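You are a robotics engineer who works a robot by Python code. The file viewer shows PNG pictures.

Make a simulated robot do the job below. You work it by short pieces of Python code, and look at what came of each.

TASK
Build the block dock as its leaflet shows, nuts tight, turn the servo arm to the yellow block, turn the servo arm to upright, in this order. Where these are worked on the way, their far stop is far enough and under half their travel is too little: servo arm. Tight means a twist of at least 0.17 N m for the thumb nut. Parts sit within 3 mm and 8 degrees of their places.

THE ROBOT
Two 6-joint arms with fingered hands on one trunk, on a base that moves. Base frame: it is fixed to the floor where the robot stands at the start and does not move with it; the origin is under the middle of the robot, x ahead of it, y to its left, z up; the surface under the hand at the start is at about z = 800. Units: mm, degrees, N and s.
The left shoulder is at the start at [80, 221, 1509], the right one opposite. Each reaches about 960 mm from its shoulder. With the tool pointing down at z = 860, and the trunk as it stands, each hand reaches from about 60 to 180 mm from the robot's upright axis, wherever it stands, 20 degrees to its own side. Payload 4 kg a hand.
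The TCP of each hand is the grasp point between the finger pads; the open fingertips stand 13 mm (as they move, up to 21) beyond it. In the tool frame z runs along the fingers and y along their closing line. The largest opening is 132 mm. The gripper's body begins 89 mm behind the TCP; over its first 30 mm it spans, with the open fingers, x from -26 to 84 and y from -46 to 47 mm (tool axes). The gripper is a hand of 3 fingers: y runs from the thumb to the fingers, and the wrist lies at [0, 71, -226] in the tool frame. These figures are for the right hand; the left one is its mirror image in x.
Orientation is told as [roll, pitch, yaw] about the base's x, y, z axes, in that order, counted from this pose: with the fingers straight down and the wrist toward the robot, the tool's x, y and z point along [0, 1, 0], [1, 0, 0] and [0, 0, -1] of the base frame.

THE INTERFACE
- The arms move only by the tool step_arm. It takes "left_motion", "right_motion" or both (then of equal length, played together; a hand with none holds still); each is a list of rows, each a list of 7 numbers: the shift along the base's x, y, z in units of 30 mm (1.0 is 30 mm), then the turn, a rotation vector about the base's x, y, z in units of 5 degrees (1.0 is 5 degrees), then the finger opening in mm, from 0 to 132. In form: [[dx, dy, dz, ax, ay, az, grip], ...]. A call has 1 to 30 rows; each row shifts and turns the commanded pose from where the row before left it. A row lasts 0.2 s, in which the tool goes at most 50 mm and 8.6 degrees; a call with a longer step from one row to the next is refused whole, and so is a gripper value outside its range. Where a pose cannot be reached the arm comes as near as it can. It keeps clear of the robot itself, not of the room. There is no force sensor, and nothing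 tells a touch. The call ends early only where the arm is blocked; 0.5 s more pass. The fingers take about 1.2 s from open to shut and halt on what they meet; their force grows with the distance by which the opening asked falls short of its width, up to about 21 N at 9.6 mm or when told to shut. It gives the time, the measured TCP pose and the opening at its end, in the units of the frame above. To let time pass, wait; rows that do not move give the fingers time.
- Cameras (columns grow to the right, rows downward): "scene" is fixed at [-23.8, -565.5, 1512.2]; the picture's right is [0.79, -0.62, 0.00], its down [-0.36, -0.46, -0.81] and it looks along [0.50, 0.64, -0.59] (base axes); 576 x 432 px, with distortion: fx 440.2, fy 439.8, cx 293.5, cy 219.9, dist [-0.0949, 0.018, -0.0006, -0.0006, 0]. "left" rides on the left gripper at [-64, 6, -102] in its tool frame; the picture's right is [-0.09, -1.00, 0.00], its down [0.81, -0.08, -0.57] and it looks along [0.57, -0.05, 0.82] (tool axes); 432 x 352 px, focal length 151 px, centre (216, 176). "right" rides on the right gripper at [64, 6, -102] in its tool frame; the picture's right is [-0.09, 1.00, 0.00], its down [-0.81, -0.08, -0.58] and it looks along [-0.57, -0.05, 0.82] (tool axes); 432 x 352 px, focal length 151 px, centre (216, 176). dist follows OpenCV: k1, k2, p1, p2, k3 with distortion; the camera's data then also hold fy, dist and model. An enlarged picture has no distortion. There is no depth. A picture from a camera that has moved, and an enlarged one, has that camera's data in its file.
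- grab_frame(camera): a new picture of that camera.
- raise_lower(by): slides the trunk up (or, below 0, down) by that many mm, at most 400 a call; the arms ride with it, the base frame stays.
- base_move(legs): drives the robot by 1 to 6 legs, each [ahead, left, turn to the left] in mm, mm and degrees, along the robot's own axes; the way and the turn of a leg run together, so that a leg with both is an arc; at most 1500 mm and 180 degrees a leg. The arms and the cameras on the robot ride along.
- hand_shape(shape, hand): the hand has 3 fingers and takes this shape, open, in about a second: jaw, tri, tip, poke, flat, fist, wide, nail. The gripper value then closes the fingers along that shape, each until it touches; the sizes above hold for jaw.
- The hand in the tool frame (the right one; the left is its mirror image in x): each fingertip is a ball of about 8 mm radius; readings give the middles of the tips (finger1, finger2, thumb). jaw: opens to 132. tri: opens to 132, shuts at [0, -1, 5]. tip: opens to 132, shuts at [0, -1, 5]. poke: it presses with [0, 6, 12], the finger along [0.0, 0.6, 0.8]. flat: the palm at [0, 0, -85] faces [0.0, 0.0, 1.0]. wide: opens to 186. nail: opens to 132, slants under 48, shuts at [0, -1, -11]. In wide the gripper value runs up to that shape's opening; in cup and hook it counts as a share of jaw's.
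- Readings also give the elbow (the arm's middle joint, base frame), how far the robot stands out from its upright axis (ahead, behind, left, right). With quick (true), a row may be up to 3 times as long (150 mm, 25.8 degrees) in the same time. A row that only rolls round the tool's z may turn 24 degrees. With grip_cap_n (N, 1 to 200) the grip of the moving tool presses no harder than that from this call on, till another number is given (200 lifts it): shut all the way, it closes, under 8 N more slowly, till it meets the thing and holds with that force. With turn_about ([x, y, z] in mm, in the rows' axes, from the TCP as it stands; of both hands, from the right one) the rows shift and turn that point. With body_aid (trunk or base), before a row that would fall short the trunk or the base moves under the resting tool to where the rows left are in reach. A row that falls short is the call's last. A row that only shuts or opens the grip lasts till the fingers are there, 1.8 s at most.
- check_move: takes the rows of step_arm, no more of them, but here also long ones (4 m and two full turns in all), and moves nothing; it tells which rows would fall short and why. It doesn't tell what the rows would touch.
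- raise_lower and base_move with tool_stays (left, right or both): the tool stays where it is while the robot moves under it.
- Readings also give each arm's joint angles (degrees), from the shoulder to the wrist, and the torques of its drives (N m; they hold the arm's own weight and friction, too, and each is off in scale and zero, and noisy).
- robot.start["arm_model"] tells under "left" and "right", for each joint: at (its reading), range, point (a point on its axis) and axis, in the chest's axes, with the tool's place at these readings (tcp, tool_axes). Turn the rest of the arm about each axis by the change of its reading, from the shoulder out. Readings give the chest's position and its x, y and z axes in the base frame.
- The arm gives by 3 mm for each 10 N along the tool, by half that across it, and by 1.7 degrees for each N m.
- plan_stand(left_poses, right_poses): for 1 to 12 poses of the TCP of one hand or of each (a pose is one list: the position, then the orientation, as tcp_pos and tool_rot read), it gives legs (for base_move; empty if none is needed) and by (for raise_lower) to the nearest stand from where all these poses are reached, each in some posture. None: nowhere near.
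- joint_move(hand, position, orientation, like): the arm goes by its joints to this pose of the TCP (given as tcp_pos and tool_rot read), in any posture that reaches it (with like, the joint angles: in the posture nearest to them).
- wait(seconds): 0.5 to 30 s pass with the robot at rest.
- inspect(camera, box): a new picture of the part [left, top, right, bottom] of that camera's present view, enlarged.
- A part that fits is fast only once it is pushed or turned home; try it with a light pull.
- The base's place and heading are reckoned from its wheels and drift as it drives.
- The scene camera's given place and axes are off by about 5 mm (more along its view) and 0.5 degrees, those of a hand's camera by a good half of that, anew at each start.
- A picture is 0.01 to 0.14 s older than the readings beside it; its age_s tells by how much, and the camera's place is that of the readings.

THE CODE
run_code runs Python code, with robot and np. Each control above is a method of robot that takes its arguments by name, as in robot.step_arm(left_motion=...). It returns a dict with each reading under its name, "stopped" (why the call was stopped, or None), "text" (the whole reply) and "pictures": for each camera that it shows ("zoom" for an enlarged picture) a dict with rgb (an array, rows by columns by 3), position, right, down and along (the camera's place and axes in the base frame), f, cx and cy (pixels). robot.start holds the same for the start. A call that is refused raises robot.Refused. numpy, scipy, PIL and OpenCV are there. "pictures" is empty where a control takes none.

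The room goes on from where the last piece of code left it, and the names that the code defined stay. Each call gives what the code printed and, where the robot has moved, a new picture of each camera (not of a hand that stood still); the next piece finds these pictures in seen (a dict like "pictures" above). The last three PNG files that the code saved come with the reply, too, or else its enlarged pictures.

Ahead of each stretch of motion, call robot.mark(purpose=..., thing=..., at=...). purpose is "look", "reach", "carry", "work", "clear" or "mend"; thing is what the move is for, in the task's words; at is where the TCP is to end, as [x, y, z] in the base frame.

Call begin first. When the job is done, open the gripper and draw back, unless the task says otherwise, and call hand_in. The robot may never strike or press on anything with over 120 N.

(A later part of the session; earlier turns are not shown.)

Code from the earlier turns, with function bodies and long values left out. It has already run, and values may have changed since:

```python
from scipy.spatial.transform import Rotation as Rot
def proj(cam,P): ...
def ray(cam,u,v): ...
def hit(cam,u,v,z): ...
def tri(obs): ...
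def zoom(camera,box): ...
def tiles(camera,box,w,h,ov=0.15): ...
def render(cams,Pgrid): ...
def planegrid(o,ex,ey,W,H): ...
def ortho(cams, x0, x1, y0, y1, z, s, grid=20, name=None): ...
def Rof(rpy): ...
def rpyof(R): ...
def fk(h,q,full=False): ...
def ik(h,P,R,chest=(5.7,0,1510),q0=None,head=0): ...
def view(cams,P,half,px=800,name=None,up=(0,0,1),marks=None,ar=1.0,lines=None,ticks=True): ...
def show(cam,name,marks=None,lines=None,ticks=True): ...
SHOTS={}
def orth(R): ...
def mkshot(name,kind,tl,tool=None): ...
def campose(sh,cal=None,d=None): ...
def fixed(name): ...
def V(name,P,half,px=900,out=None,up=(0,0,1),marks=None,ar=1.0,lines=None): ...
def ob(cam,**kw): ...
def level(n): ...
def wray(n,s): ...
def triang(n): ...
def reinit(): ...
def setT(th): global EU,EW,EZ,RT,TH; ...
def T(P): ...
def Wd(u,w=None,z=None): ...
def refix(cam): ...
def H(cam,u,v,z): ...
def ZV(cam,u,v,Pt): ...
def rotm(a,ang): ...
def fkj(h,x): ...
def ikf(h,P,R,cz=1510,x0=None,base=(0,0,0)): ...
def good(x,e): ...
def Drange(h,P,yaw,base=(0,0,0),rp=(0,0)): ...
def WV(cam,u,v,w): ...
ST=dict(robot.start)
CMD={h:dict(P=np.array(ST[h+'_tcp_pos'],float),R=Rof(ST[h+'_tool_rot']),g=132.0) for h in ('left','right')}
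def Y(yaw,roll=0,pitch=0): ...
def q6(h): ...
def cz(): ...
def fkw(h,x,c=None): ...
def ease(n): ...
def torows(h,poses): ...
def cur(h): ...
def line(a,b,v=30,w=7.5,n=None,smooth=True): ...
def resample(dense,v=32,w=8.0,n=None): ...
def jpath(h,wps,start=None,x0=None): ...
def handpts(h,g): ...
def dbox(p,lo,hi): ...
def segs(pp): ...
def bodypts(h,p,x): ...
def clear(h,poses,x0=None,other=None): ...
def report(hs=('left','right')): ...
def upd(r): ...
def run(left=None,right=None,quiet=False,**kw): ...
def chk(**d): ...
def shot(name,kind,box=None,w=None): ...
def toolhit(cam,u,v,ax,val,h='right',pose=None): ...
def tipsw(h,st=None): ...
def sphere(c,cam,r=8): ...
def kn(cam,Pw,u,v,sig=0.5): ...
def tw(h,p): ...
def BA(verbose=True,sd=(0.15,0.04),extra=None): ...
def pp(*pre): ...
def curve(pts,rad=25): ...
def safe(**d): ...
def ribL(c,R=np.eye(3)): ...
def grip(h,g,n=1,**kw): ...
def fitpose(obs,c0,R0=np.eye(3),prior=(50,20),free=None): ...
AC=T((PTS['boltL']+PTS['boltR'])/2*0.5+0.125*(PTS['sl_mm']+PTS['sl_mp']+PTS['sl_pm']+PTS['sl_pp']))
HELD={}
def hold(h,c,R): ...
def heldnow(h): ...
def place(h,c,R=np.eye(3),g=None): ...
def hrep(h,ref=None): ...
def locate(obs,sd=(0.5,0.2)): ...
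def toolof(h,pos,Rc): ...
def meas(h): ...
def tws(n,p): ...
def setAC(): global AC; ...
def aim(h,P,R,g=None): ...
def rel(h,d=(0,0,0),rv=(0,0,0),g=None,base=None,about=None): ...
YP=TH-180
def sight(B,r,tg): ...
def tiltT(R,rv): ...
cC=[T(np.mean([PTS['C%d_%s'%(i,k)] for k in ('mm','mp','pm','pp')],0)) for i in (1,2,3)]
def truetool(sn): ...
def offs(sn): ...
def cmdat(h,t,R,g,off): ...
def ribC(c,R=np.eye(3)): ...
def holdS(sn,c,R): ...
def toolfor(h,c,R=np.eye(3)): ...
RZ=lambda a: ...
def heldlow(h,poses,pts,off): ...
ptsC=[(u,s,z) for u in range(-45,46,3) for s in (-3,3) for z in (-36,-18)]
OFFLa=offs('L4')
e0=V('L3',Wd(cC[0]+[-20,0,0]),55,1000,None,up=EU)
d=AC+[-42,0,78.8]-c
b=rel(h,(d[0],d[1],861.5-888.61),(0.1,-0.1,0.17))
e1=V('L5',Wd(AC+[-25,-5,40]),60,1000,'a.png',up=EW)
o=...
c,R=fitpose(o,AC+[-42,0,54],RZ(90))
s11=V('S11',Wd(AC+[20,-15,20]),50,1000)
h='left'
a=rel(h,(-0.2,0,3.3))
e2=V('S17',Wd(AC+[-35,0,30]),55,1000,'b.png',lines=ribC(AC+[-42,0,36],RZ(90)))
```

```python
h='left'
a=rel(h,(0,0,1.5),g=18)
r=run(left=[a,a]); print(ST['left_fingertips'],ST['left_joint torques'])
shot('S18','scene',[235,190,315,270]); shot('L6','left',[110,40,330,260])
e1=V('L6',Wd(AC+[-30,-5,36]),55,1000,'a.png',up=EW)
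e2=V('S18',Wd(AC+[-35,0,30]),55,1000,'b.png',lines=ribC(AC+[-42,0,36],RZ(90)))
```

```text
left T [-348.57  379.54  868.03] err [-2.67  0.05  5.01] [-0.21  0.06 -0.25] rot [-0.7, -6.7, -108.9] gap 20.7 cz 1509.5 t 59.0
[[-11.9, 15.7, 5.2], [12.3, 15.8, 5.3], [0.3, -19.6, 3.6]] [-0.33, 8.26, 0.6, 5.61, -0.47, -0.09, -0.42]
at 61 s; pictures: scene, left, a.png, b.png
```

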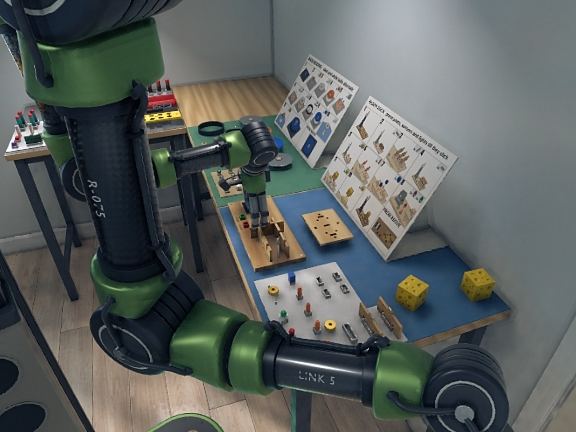

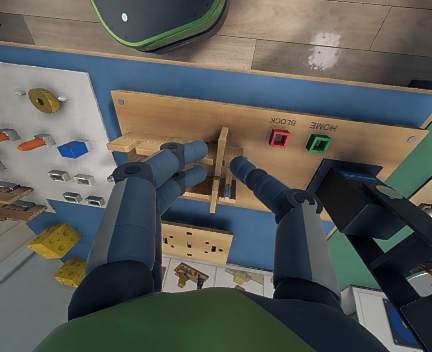

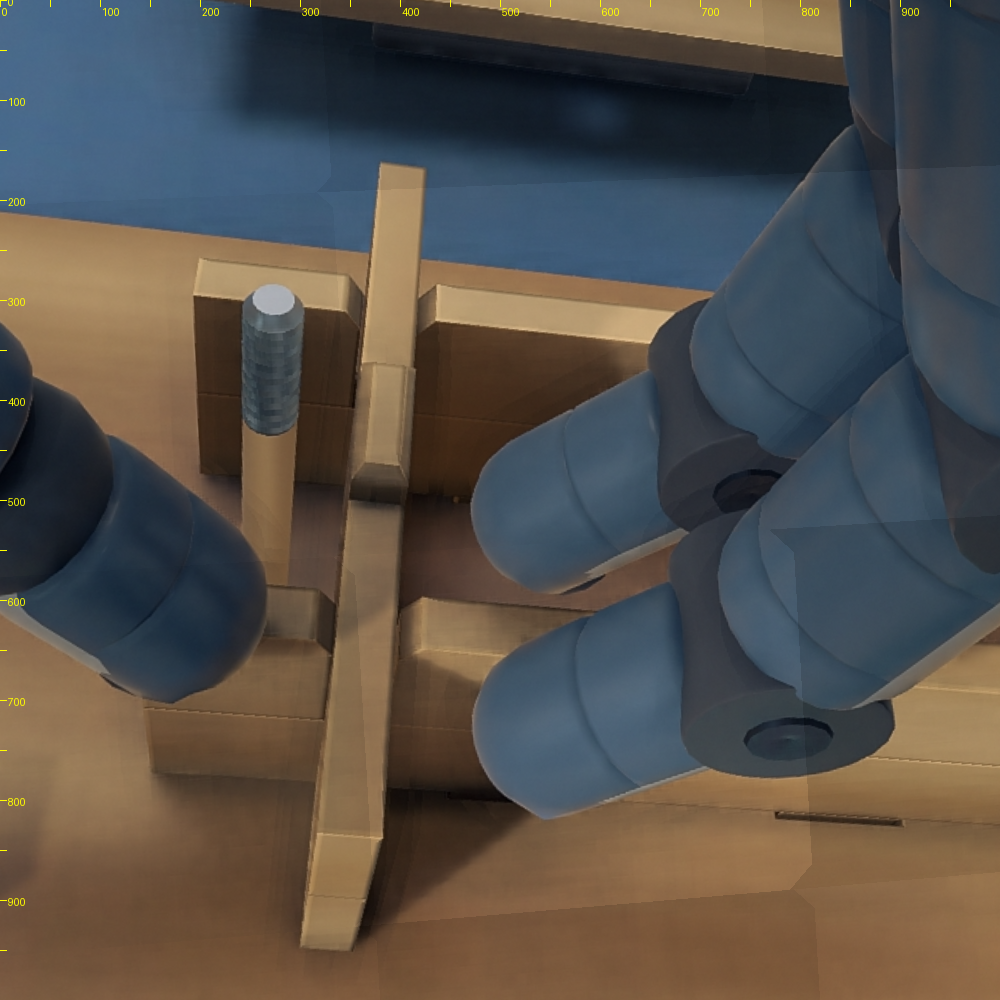

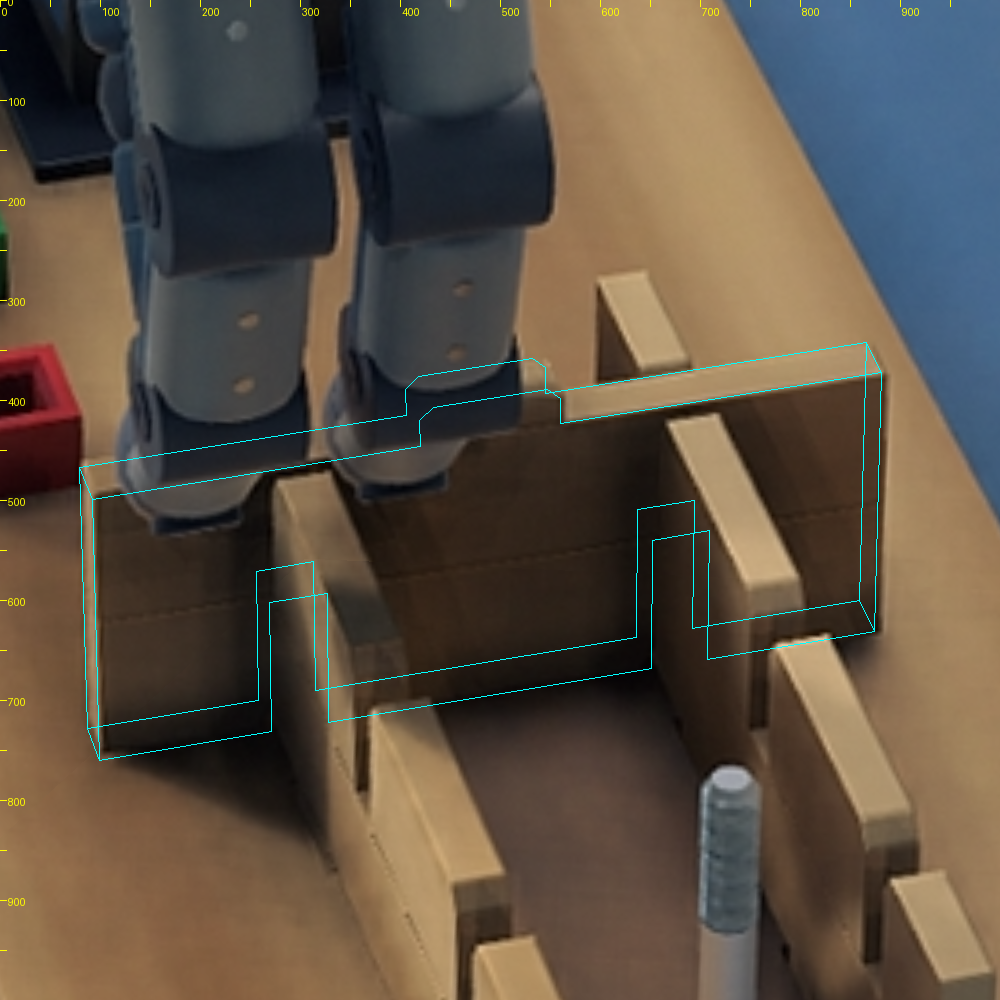

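```python
h='left'
RP=tiltT(Y(YP),(-6.3,0,0)); OFFLt=np.array([-0.7,-1.8,1.0])
tg_=cC[1]+[0,0.5,1.2]
g0=cmdat(h,tg_,RP,15,OFFLt); g1=(g0[0]+[0,0,58],RP,15.)
c=cur(h); u1=(c[0]+[0,0,34],c[1],18.)
p=resample(curve([c,u1,g1,g0],[10,28]),v=28,w=7.5)
p=[(a[0],a[1],18. if i<4 else 15.) for i,a in enumerate(p)]
clear(h,p)
robot.mark(purpose='reach',thing='cross rib',at=Wd(tg_).round(1).tolist())
if safe(left=p): r=run(left=p); print(ST['left_fingertips'])
shot('L7','left',[110,40,350,250])
e1=V('L7',Wd(cC[1]+[0,5,0]),60,1000,'a.png',up=EU)
```

```text
left 19 rows {'servo': 55, 'leaf': 169, 'low': 823, 'arm': 184} end q [ -48.   29.   45.  -22.  -46. -140.]  []
left T [ 18.91 517.75 840.44] err [-2.33 -0.08  2.66] [-0.21  0.18  0.06] rot [-0.2, -6.5, 160.9] gap 15.1 cz 1508.6 t 65.6
[[-11.9, 15.7, 5.2], [12.3, 15.8, 5.3], [0.6, -17.3, 4.4]]
at 66 s; pictures: scene, left, a.png
```

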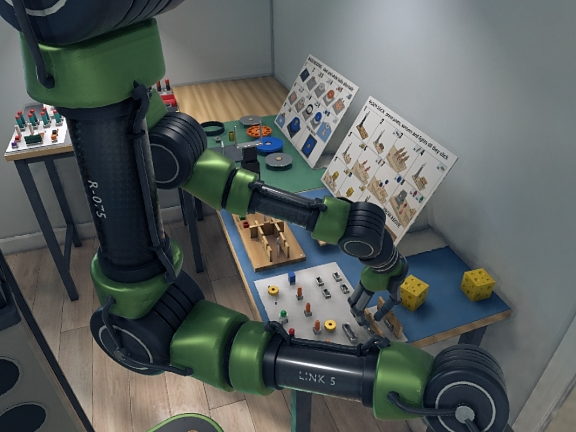

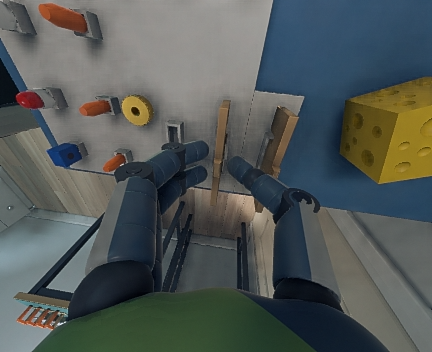

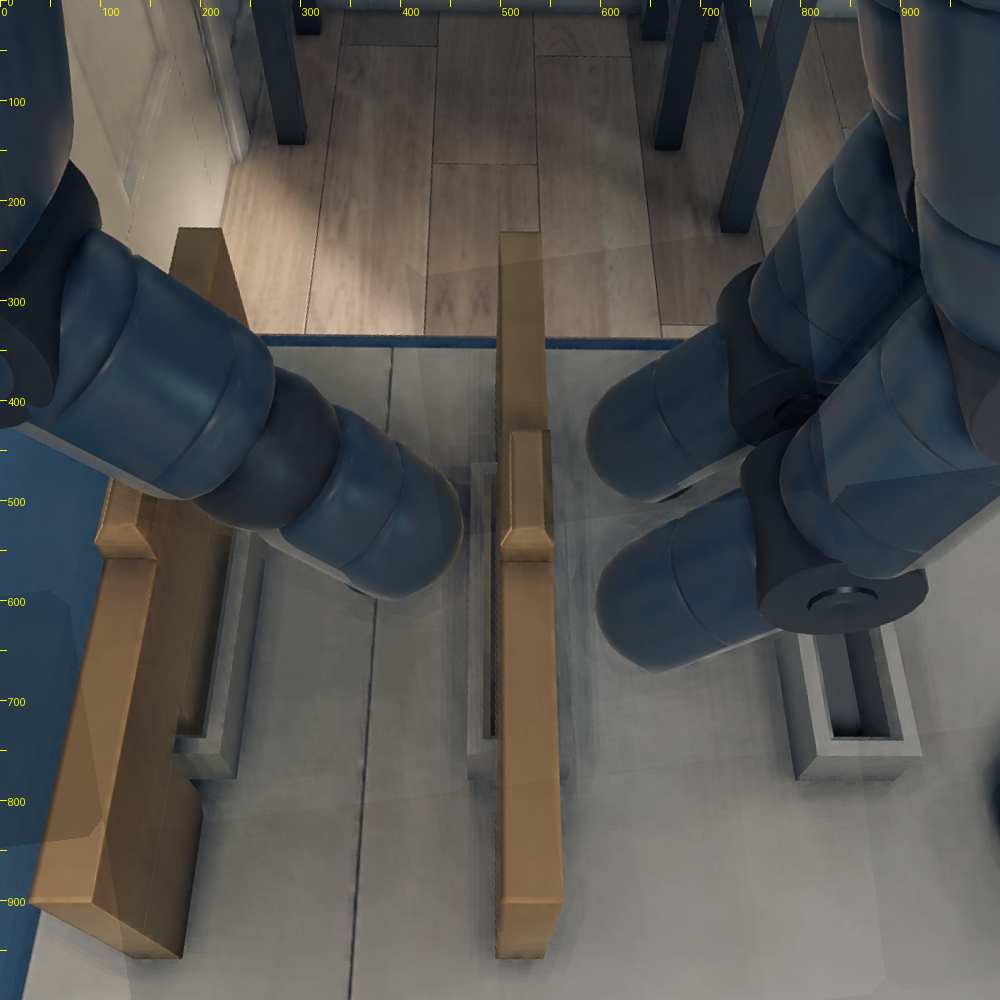

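```python
locate([(e1,500,903,'C2_mp'),(e1,564,903,'C2_mm'),(e1,500,232,'C2_pp'),(e1,541,232,'C2_pm'),(e1,29,902,'C3_mp'),(e1,92,902,'C3_mm'),(e1,179,228,'C3_pp'),(e1,220,228,'C3_pm')],sd=(1.2,0.15)); OFFLt=offs('L7'); print(T(truetool('L7')[0])-cC[1])
r=grip('left',0); print(ST['left_fingertips'])
shot('L8','left',[150,60,290,250])
e1=V('L8',Wd(cC[1]+[0,0,0]),60,1000,'a.png',up=EU)
```

```text
located L7 [-1.87  0.03  1.57 -0.   -0.07  0.06] res [0.32, 0.24, 0.15, 0.12, 0.12, 0.16, 0.17, 0.12]
L7 true TCP [ 20.02 515.7  839.41] off [-1.22 -2.13  1.63] rot off [-0.23  0.16 -0.03]
[-0.51530271  0.16840776  1.82609096]
left T [ 18.99 517.85 840.29] err [-2.25  0.02  2.51] [-0.17  0.13  0.09] rot [-0.1, -6.4, 160.9] gap 3.0 cz 1508.6 t 66.9
[[-11.4, 8.2, 5.5], [11.8, 7.9, 5.4], [0.2, -8.4, 3.6]]
at 67 s; pictures: scene, left, a.png
```

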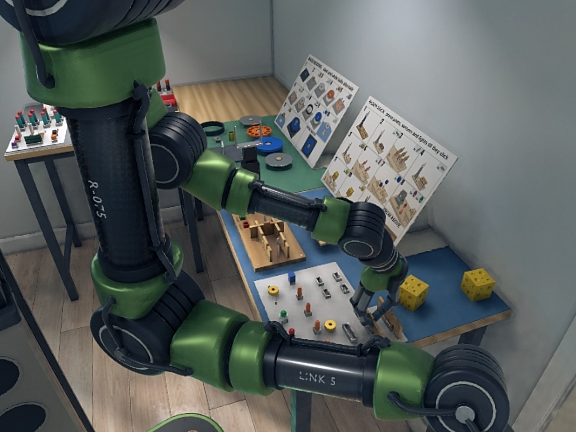

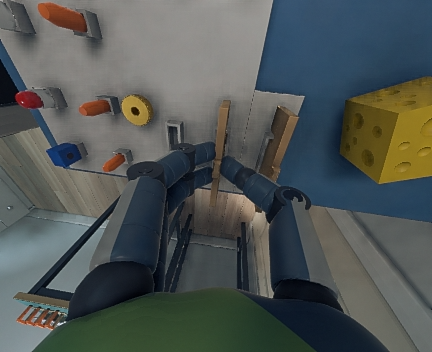

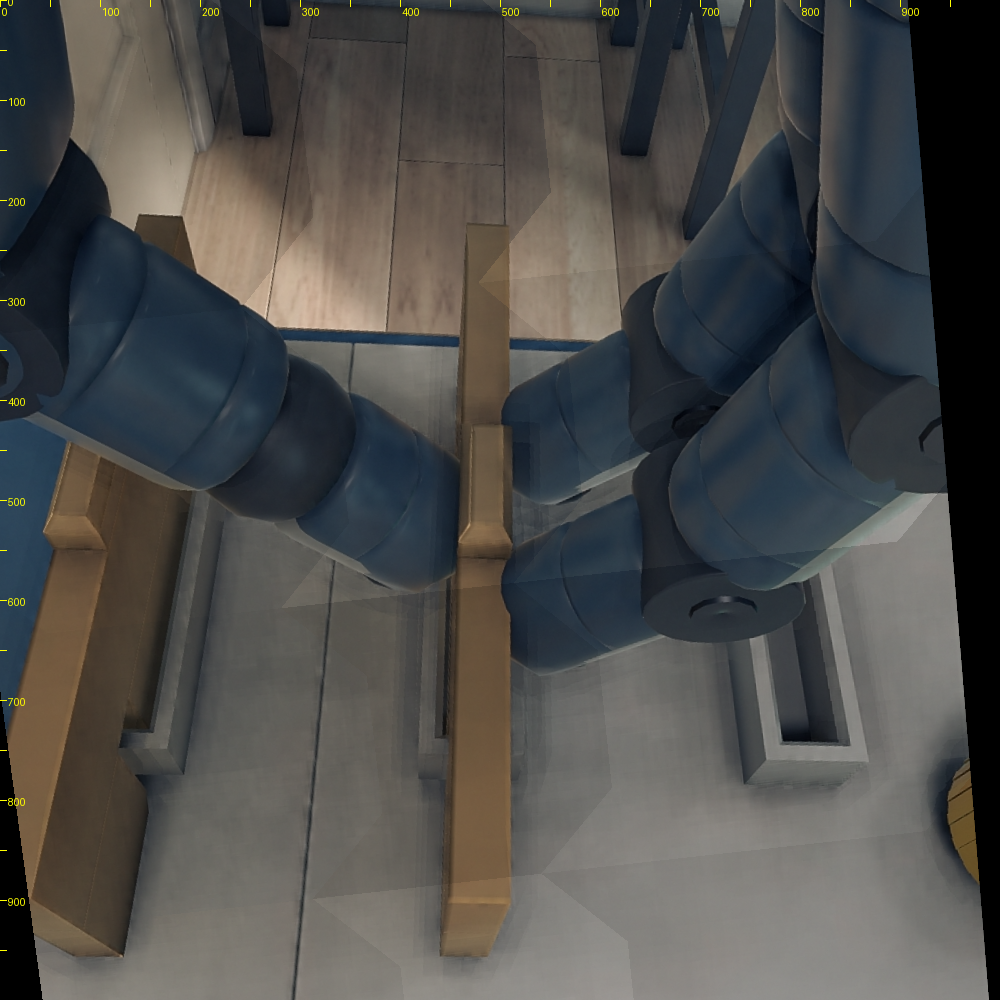

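```python
SHOTS['L8']['d']=SHOTS['L7']['d'].copy()
o=[(e1,448,898,(-45,2.9,0)),(e1,511,899,(-45,-2.9,0)),(e1,440,955,(-45,3,-36)),(e1,487,956,(-45,-3,-36)),(e1,467,224,(45,2.9,0)),(e1,508,226,(45,-2.9,0))]
c,R=fitpose(o,cC[1],prior=(1.5,1.5,1.0,10,0.5,2)); holdS('L8',c,R)
h='left'
t,Rq=toolfor(h,AC+[0,0,76],RZ(90)); print(t-AC,rpyof(Rq))
g0=cmdat(h,t,Rq,0,OFFLa); g1=(g0[0]+[0,0,36],Rq,0.)
c=cur(h); p=line(c,(c[0]+[0,0,12],c[1],0.),n=2,smooth=False); u1=(c[0]+[0,0,86],c[1],0.)
p+=resample(curve([p[-1],u1,g1,g0],[45,14]),v=26,w=7)
clear(h,p); gp=heldlow(h,p,ptsC,OFFLa); print('gap to bolts',gp)
robot.mark(purpose='carry',thing='cross rib',at=Wd(AC+[0,0,47]).round(1).tolist())
if gp>5 and safe(left=p): r=run(left=p); print(ST['left_fingertips'])
shot('L9','left',[90,40,350,260]); shot('S19','scene',[235,190,315,270])
e1=V('L9',Wd(AC+[-5,-5,50]),75,1100,'a.png',up=EW)
e2=V('S19',Wd(AC+[0,0,50]),60,1000,'b.png')
```

```text
centre [ 20.85 515.46 838.38] rot [ 0.18  0.04 -0.22] sd [0.1  0.08 0.23 0.25 0.2  0.1 ] res [0.11, 0.11, 0.07, 0.08, 0.02, 0.03]
in hand [0.74 0.24 0.91]
[-0.34339674 -0.7383639  76.88080536] [  -0.07550102   -6.67293557 -108.74822898]
left 21 rows {'servo': 98, 'leaf': 179, 'low': 830, 'arm': 184} end q [-15.   3.  90. -33. -91. -95.]  []
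gap to bolts 18.4
left T [-304.42  405.36  888.23] err [-0.78 -0.07  1.88] [-0.42 -0.15 -0.08] rot [-0.4, -6.9, -109.0] gap 3.4 cz 1508.0 t 71.7
[[-11.4, 8.2, 5.5], [11.8, 7.9, 5.4], [0.2, -8.4, 3.6]]
at 72 s; pictures: scene, left, a.png, b.png
```

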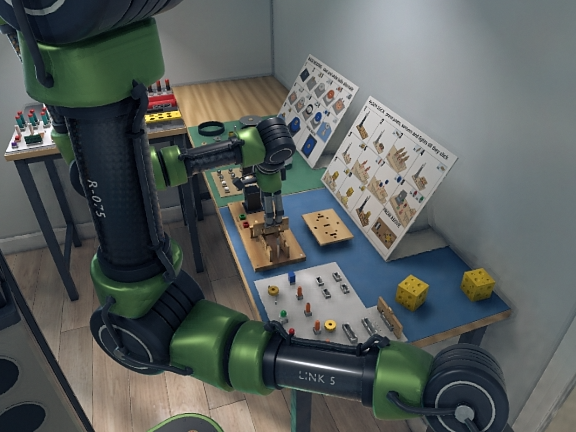

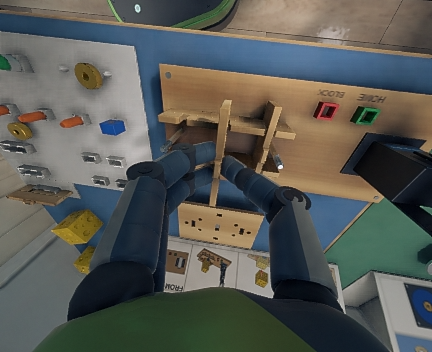

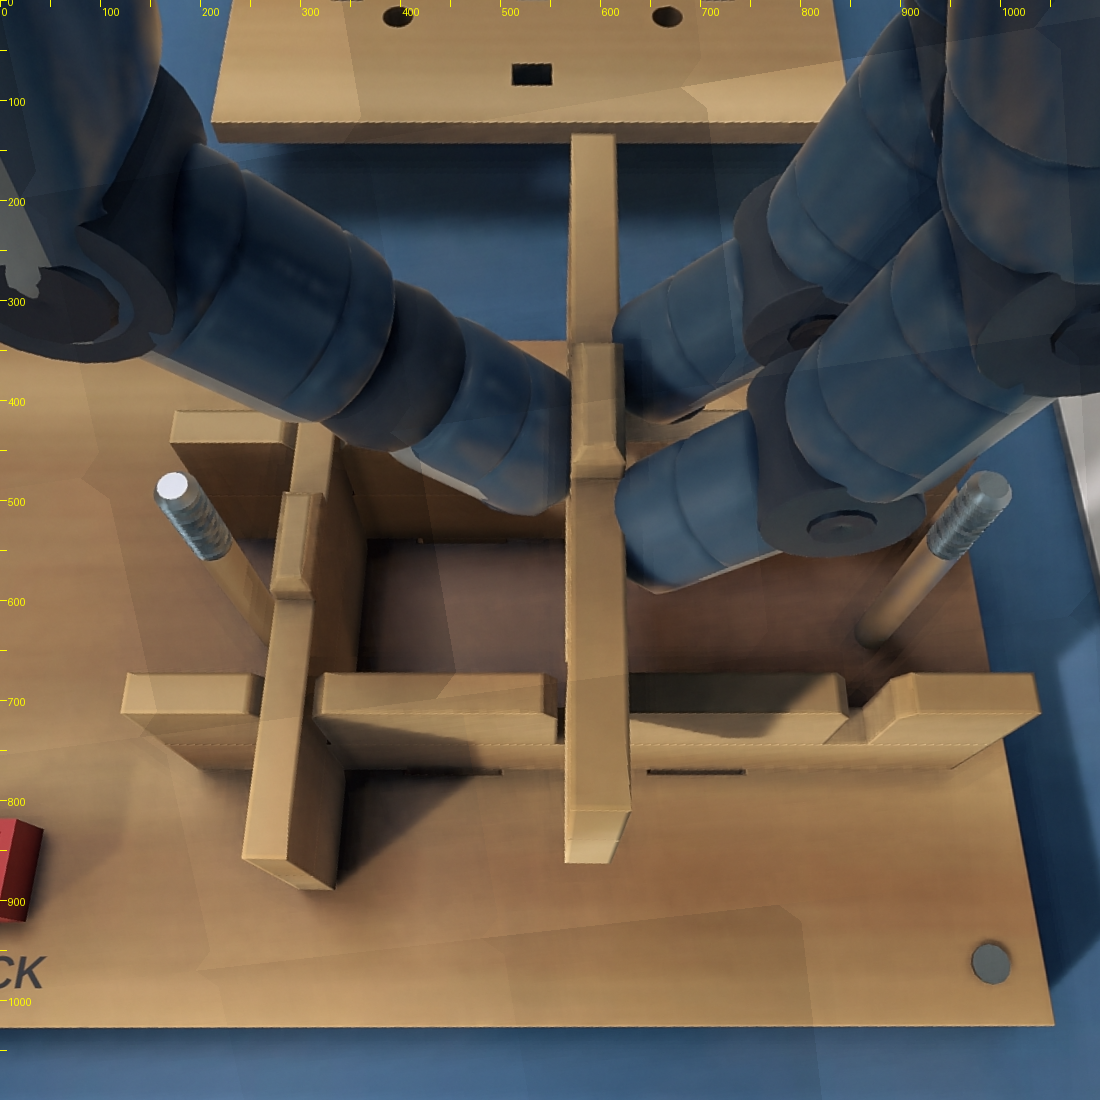

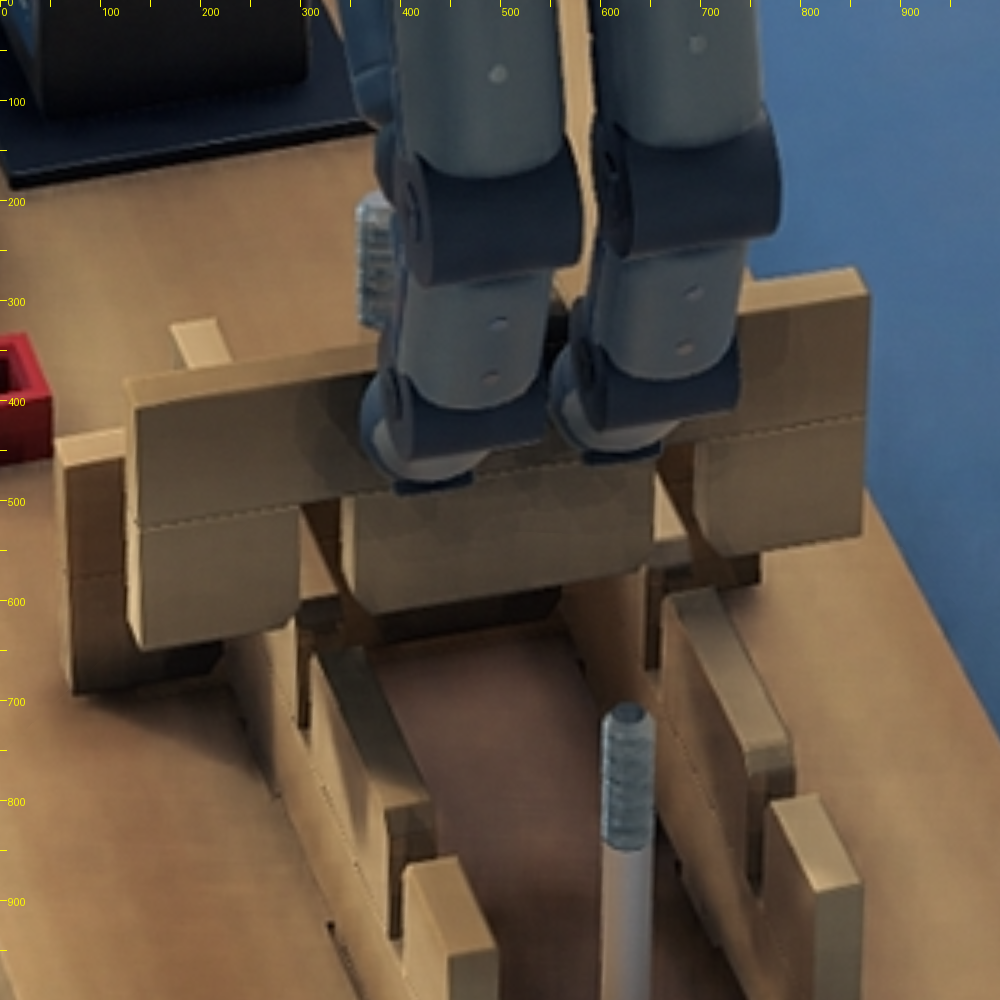

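```python
locate([(e1,172,486,'boltL'),(e1,988,486,'boltR'),(e1,991,963,'rv_pm'),(e1,1055,1025,'P_pm'),(e1,211,122,'D_mm'),(e1,532,75,'D_sm'),(e1,398,16,'D_h2'),(e1,667,16,'D_h4'),(e1,121,713,AC+[-65,-24.9,36]),(e1,1041,713,AC+[65,-24.9,36])],sd=(1.2,0.2))
o=[(e1,567,810,(-45,2.9,0)),(e1,631,810,(-45,-2.9,0)),(e1,565,863,(-45,3,-36)),(e1,609,863,(-45,-3,-36)),(e1,572,134,(45,2.9,0)),(e1,615,134,(45,-2.9,0)),
   (e2,854,267,(45,2.9,0)),(e2,870,294,(45,-2.9,0)),(e2,861,534,(45,-3,-36)),(e2,124,380,(-45,2.9,0)),(e2,142,650,(-45,-3,-36))]
c,R=fitpose(o,AC+[0,0,76],RZ(90)); print(c-AC)
holdS('L9',c,R); offs('L9')
def fixto(h,c,R,ct,Rt=np.eye(3),sn=None,g=None):
    """commanded pose that takes the held part from (c,R) to (ct,Rt); table axes"""
    rv=np.degrees(Rot.from_matrix(Rt@R.T).as_rotvec()); about=T(CMD[h]['R']@HELD[h][0])
    return rel(h,np.array(ct)-c,rv,about=about,g=g)
h='left'
a=fixto(h,c,R,AC+[0,0,72],RZ(90)); b=fixto(h,c,R,AC+[0,0,46],RZ(90))
r=run(left=line(cur(h),a,n=2)+line(a,b,n=6)); print(ST['left_fingertips'],ST['left_joint torques'])
shot('S20','scene',[235,190,315,270])
e2=V('S20',Wd(AC+[0,0,35]),55,1000,'b.png',lines=ribC(AC+[0,0,46],RZ(90)))
```

```text
located L9 [-1.3  -1.19 -0.58 -0.18  0.21  0.16] res [0.11, 0.3, 0.08, 0.21, 0.11, 0.21, 0.13, 0.11, 0.25, 0.17]
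centre [-303.31  404.9   887.8 ] rot [-0.36  0.26 -0.59] sd [0.09 0.07 0.13 0.13 0.28 0.11] res [0.33, 0.2, 0.18, 0.11, 0.09, 0.04, 0.25, 0.06, 0.25, 0.14, 0.28]
[ 1.18971455 -0.400769   75.04831284]
in hand [0.44 0.11 0.55]
L9 true TCP [-303.49  404.46  888.34] off [ 0.15 -0.98  1.99] rot off [-0.27  0.13 -0.08]
left T [-306.24  407.24  861.23] err [-1.41  1.41  3.93] [-0.25 -0.06 -0.28] rot [0.0, -7.0, -108.5] gap 3.4 cz 1508.0 t 73.8
[[-11.4, 8.2, 5.5], [11.8, 7.9, 5.4], [0.2, -8.4, 3.6]] [-0.35, 10.71, 0.21, 8.06, -0.58, 0.1, -0.37]
at 74 s; pictures: scene, left, b.png
```

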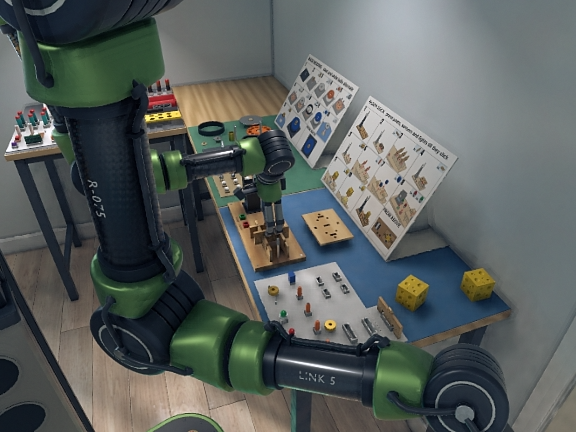

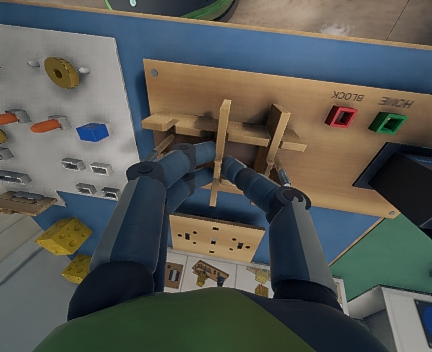

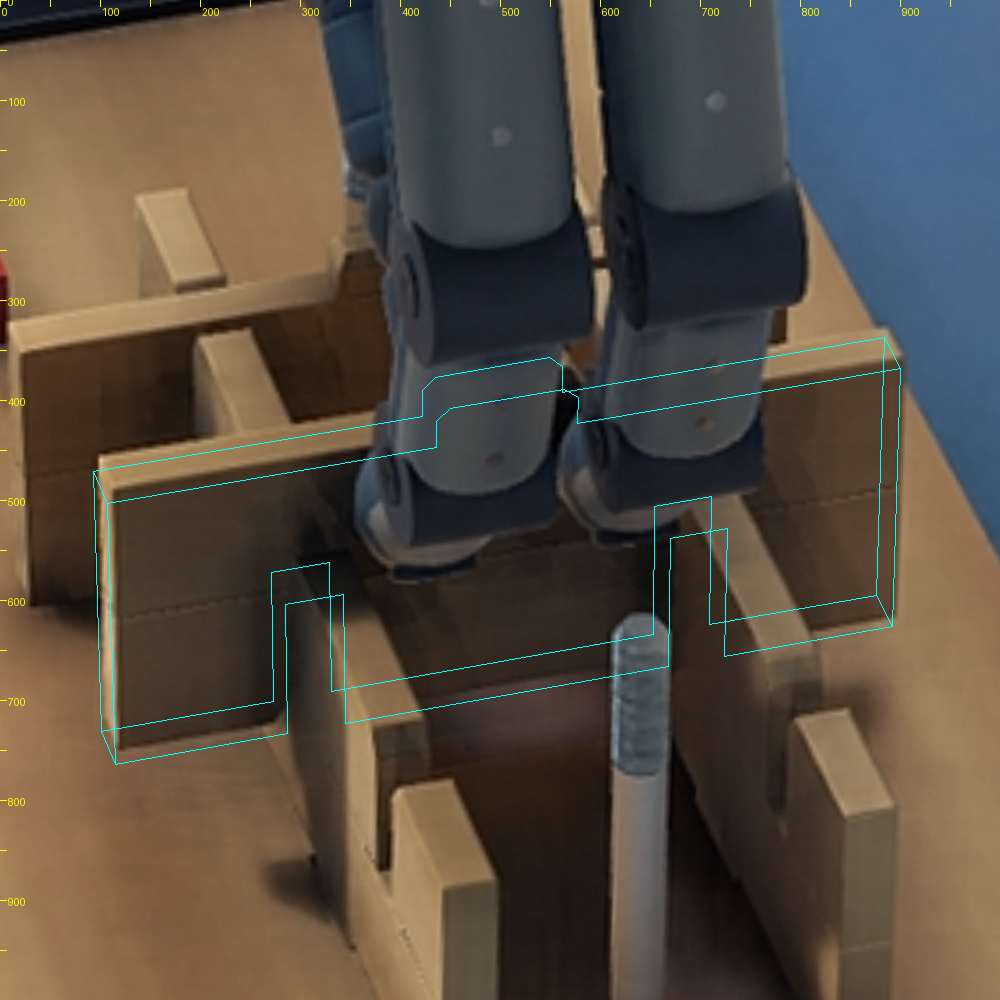

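```python
h='left'
robot.mark(purpose='clear',thing='cross rib',at=Wd(AC+[0,0,85]).round(1).tolist())
r=grip(h,20)
shot('S21','scene',[235,190,315,270])
e2=V('S21',Wd(AC+[0,0,35]),55,900,'b.png',lines=ribC(AC+[0,0,36],RZ(90)))
```

```text
left T [-306.18  407.72  860.18] err [-1.35  1.89  2.88] [-0.38  0.01 -0.27] rot [0.0, -7.0, -108.4] gap 20.6 cz 1508.0 t 75.0
at 75 s; pictures: scene, left, b.png
```

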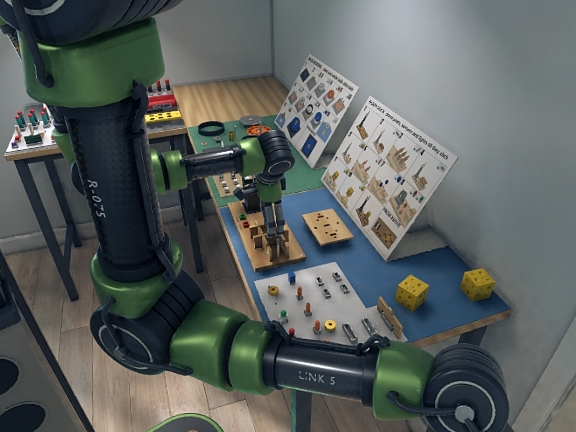

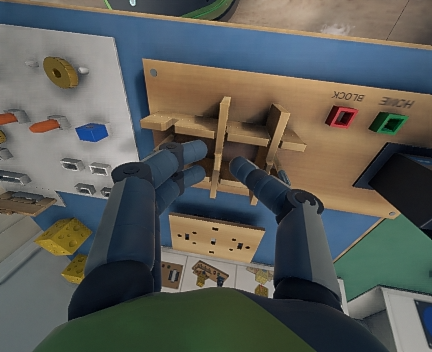

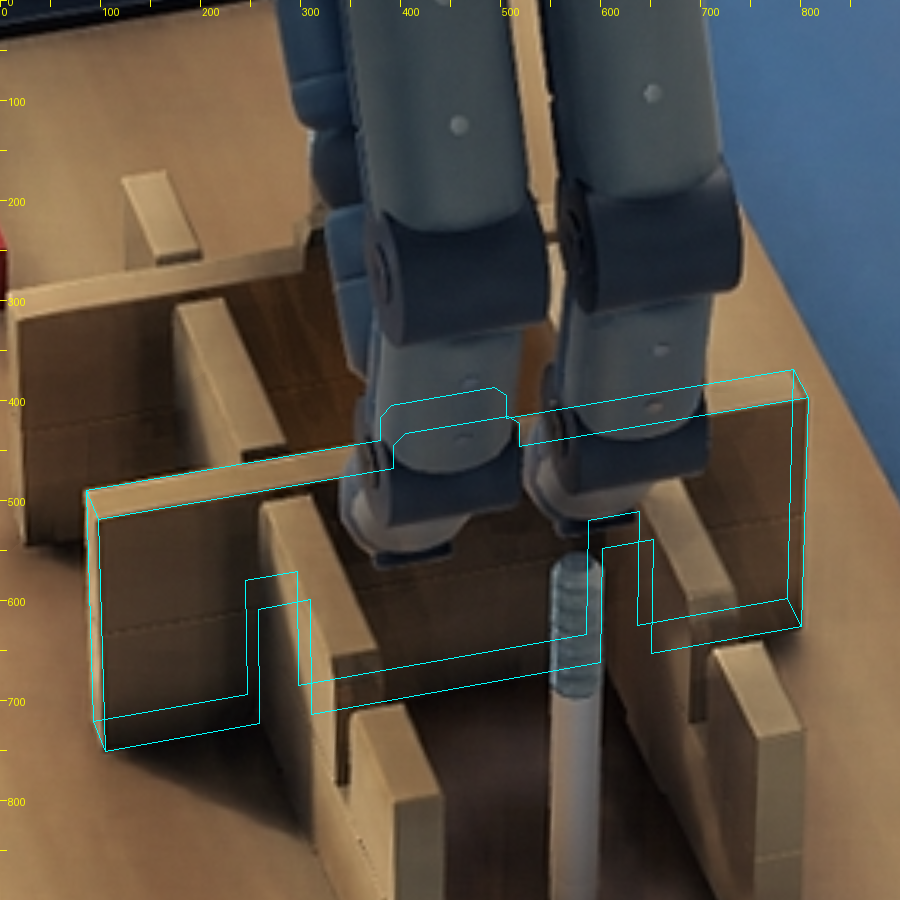

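```python
h='left'
tg_=cC[2]+[-27,0.4,1.0]
g0=cmdat(h,tg_,RP,20,OFFLt); g1=(g0[0]+[0,0,62],RP,20.)
c=cur(h); u1=(c[0]+[0,0,42],c[1],20.)
p=resample(curve([c,u1,g1,g0],[10,28]),v=28,w=7.5)
clear(h,p)
robot.mark(purpose='reach',thing='cross rib',at=Wd(tg_).round(1).tolist())
if safe(left=p): r=run(left=p); print(ST['left_fingertips'])
shot('L10','left',[110,40,350,250])
e1=V('L10',Wd(cC[2]+[-15,0,0]),60,1000,'a.png',up=EU)
```

```text
left 18 rows {'servo': 96, 'leaf': 129, 'low': 822, 'arm': 207} end q [ -43.   38.   29.  -22.  -38. -142.]  []
left T [ -5.24 562.72 840.22] err [ 0.1  -0.29  3.23] [-0.18  0.11 -0.27] rot [0.0, -6.5, 160.7] gap 20.8 cz 1508.3 t 79.1
[[-11.6, 18.2, 4.7], [12.2, 18.4, 5.2], [-0.1, -18.2, 3.7]]
at 79 s; pictures: scene, left, a.png
```

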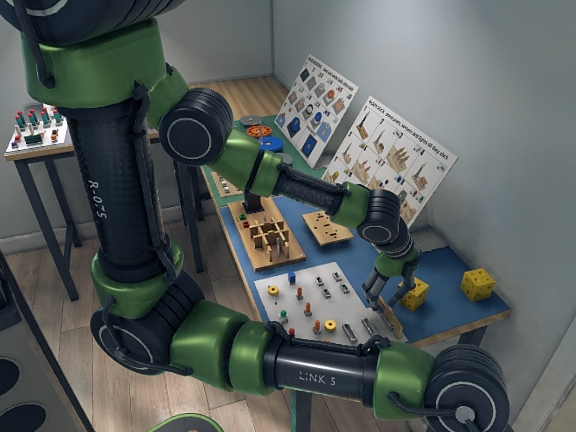

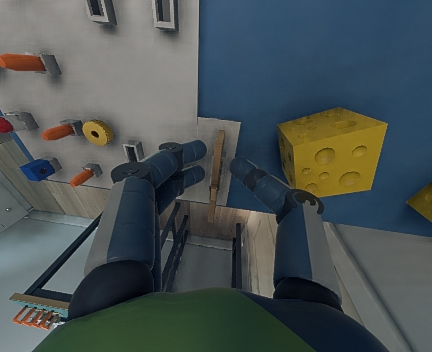

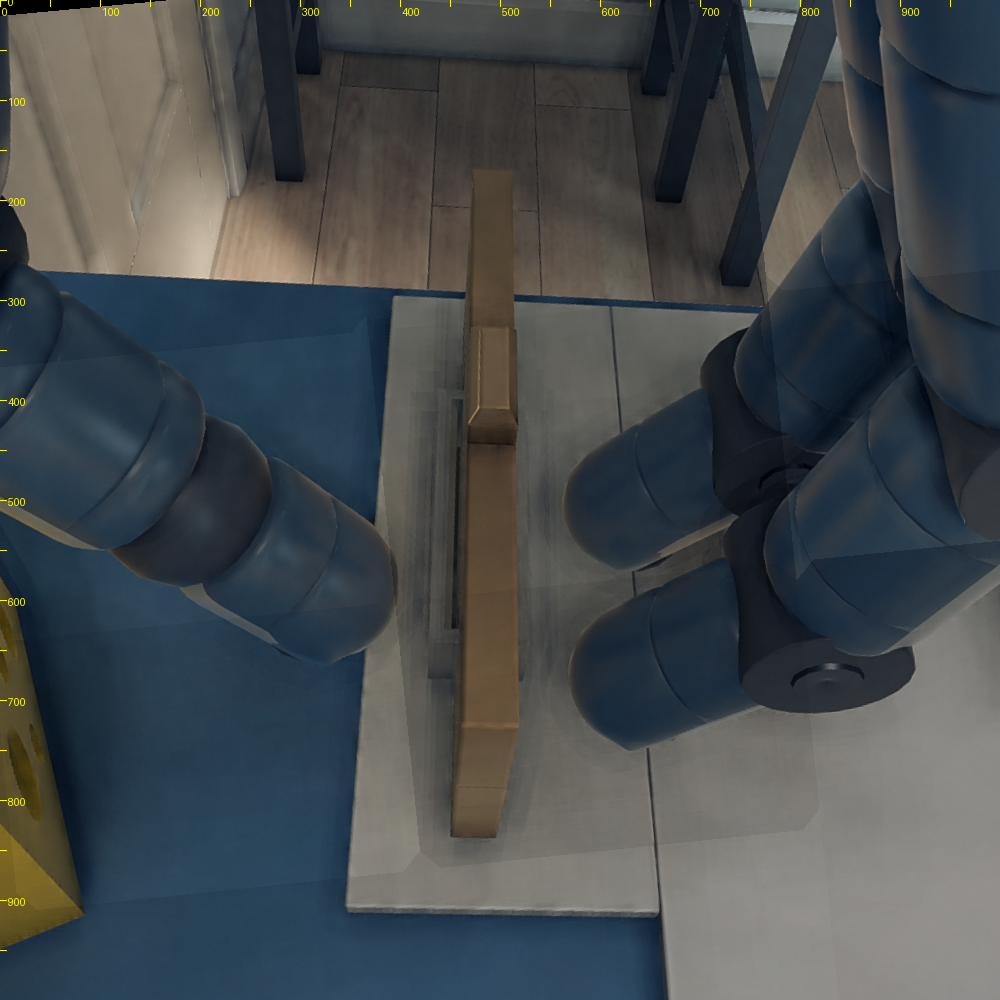

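```python
locate([(e1,463,727,'C3_mp'),(e1,518,726,'C3_mm'),(e1,474,169,'C3_pp'),(e1,512,169,'C3_pm'),(e1,451,837,cC[2]+[-45,3,-36]),(e1,496,837,cC[2]+[-45,-3,-36])],sd=(1.2,0.15)); offs('L10'); dd=T(truetool('L10')[0])-cC[2]; print(dd)
h='left'
if abs(dd[2]-1)<1.3 and abs(dd[0]+27)<2:
    r=grip(h,0); print(ST['left_fingertips'])
    shot('L11','left',[150,60,290,250]); SHOTS['L11']['d']=SHOTS['L10']['d'].copy()
    e1=V('L11',Wd(cC[2]+[-15,0,0]),60,1000,'a.png',up=EU)
```

```text
located L10 [-0.94 -0.89  0.34  0.08  0.02  0.06] res [0.23, 0.14, 0.21, 0.26, 0.1, 0.08]
L10 true TCP [ -5.83 561.69 839.45] off [-0.49 -1.32  2.47] rot off [-0.13  0.19 -0.32]
[-26.27766276   1.2073792    1.841773  ]
left T [ -5.51 562.55 839.81] err [-0.17 -0.46  2.82] [-0.17  0.12 -0.26] rot [0.0, -6.5, 160.7] gap 4.3 cz 1508.3 t 80.7
[[-11.8, 6.4, 4.5], [12.3, 7.4, 5.1], [0.4, -10.0, 2.6]]
at 81 s; pictures: scene, left, a.png
```

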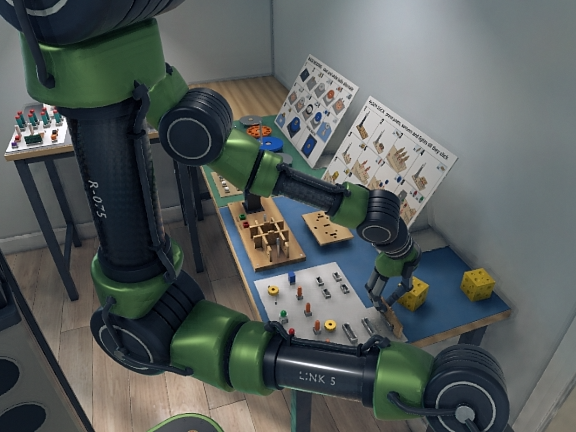

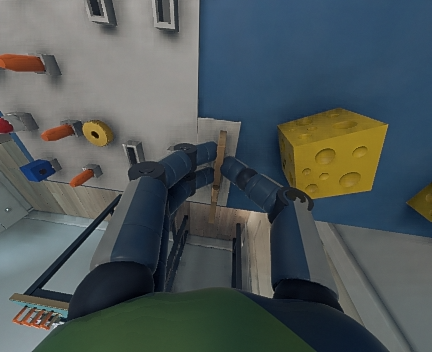

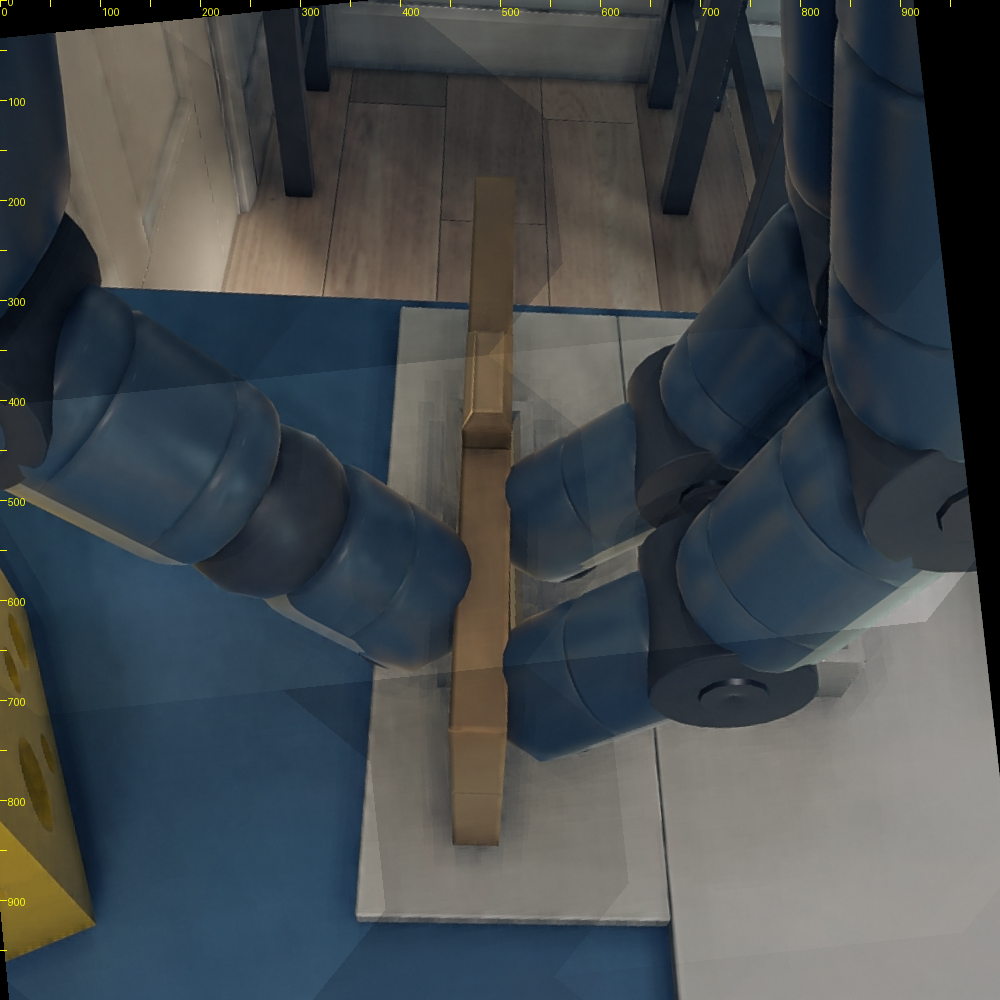

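```python
o=[(e1,450,731,(-45,2.9,0)),(e1,505,730,(-45,-2.9,0)),(e1,453,845,(-45,3,-36)),(e1,498,845,(-45,-3,-36)),(e1,476,177,(45,2.9,0)),(e1,515,178,(45,-2.9,0))]
c,R=fitpose(o,cC[2],prior=(1.5,1.5,1.0,10,0.5,2)); holdS('L11',c,R); print(((T(np.array(ST['left_fingertips'])@truetool('L11')[1].T+truetool('L11')[0])-c)@R).round(1))
h='left'
robot.mark(purpose='carry',thing='cross rib',at=Wd(AC+[42,-27,52]).round(1).tolist())
r=run(left=line(cur(h),rel(h,(0,0,7)),n=2)); print(ST['left_fingertips'])
shot('L12','left',[150,60,290,250]); c,R=heldnow(h)
e1=V('L12',Wd(cC[2]+[-15,0,7]),60,1000,'a.png',up=EU,lines=ribC(c,R))
```

```text
centre [ 20.55 562.01 838.09] rot [-2.09  0.31 -1.05] sd [0.14 0.08 0.26 0.24 0.19 0.1 ] res [0.11, 0.18, 0.13, 0.08, 0.06, 0.08]
in hand [26.64 -0.73  0.78]
[[-38.3  -7.9  -3.3]
 [-14.2  -8.6  -3.7]
 [-26.4   8.8  -2.6]]
left T [ -7.28 562.99 846.16] err [-1.95 -0.02  2.17] [-0.22  0.17 -0.31] rot [-0.1, -6.5, 160.7] gap 4.3 cz 1508.3 t 81.5
[[-11.8, 6.4, 4.5], [12.3, 7.4, 5.1], [0.4, -10.0, 2.6]]
at 81 s; pictures: scene, left, a.png
```

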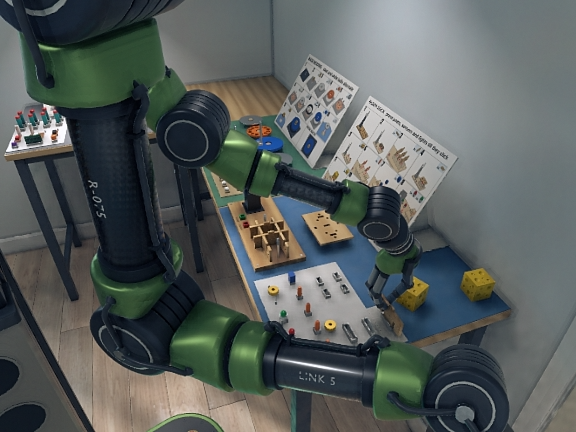

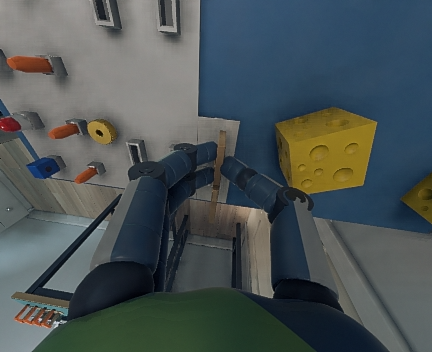

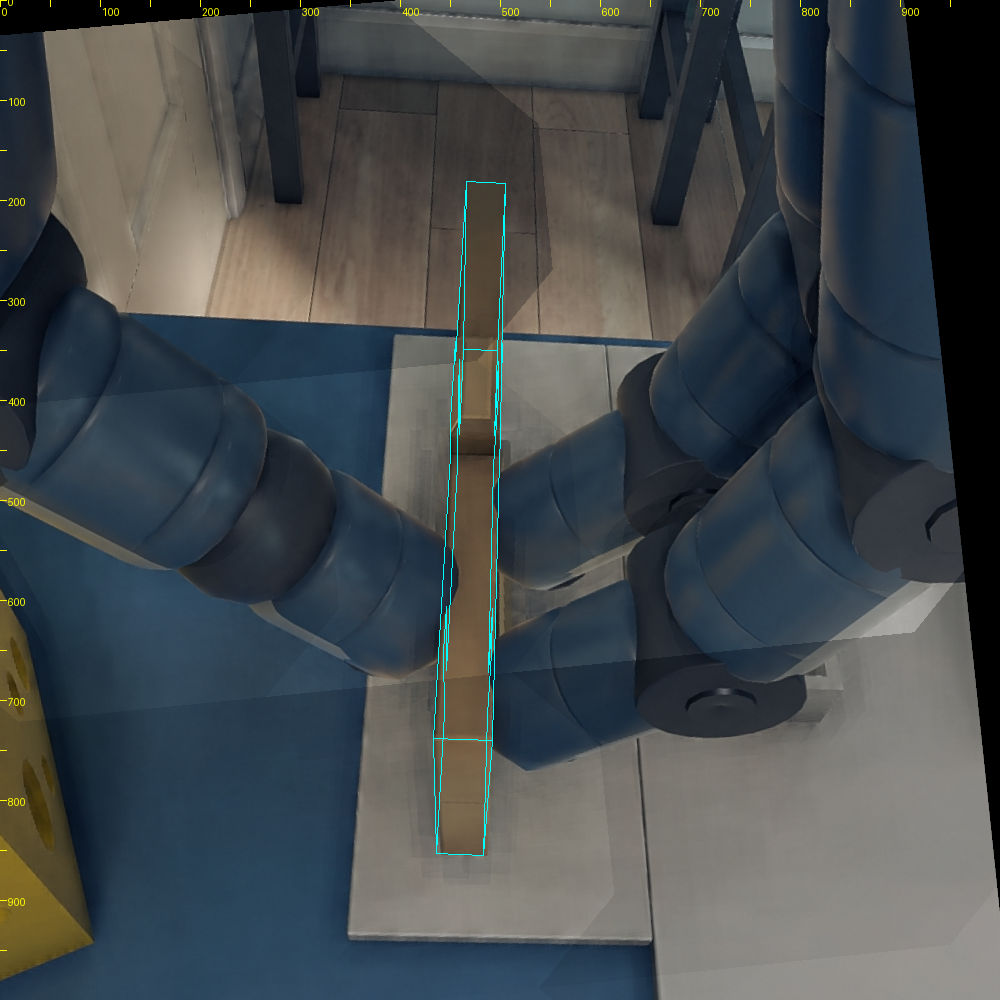

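```python
h='left'; OFFLa=np.array([0.3,-1.0,2.3])
t,Rq=toolfor(h,AC+[41.5,0,76],RZ(90)); print(t-AC,rpyof(Rq))
g0=cmdat(h,t,Rq,0,OFFLa); g1=(g0[0]+[0,0,40],Rq,0.)
c=cur(h); u1=(c[0]+[0,0,80],c[1],0.)
p=resample(curve([c,u1,g1],[45]),v=24,w=7)
p+=line(p[-1],g0,n=4)
clear(h,p); gp=heldlow(h,p,ptsC,OFFLa); print('gap to bolts',gp)
if gp>5 and safe(left=p): r=run(left=p); print(ST['left_fingertips'])
shot('L13','left',[90,40,380,260]); shot('S22','scene',[240,195,320,275])
e1=V('L13',Wd(AC+[20,-5,50]),75,1100,'a.png',up=EW)
e2=V('S22',Wd(AC+[40,0,50]),60,1000,'b.png')
```

```text
[ 42.51836863 -26.63339538  76.77350589] [   0.11798745   -4.32931182 -108.23532918]
left 22 rows {'servo': 144, 'leaf': 136, 'low': 838, 'arm': 206} end q [-23.  -1.  94. -36. -96. -88.]  []
gap to bolts 6.4
left T [-263.58  381.61  889.48] err [-1.29  1.95  2.26] [ 0.04 -0.15 -0.3 ] rot [0.0, -4.5, -108.6] gap 4.4 cz 1509.2 t 86.4
[[-11.8, 6.4, 4.5], [12.3, 7.4, 5.1], [0.4, -10.0, 2.6]]
at 86 s; pictures: scene, left, a.png, b.png
```

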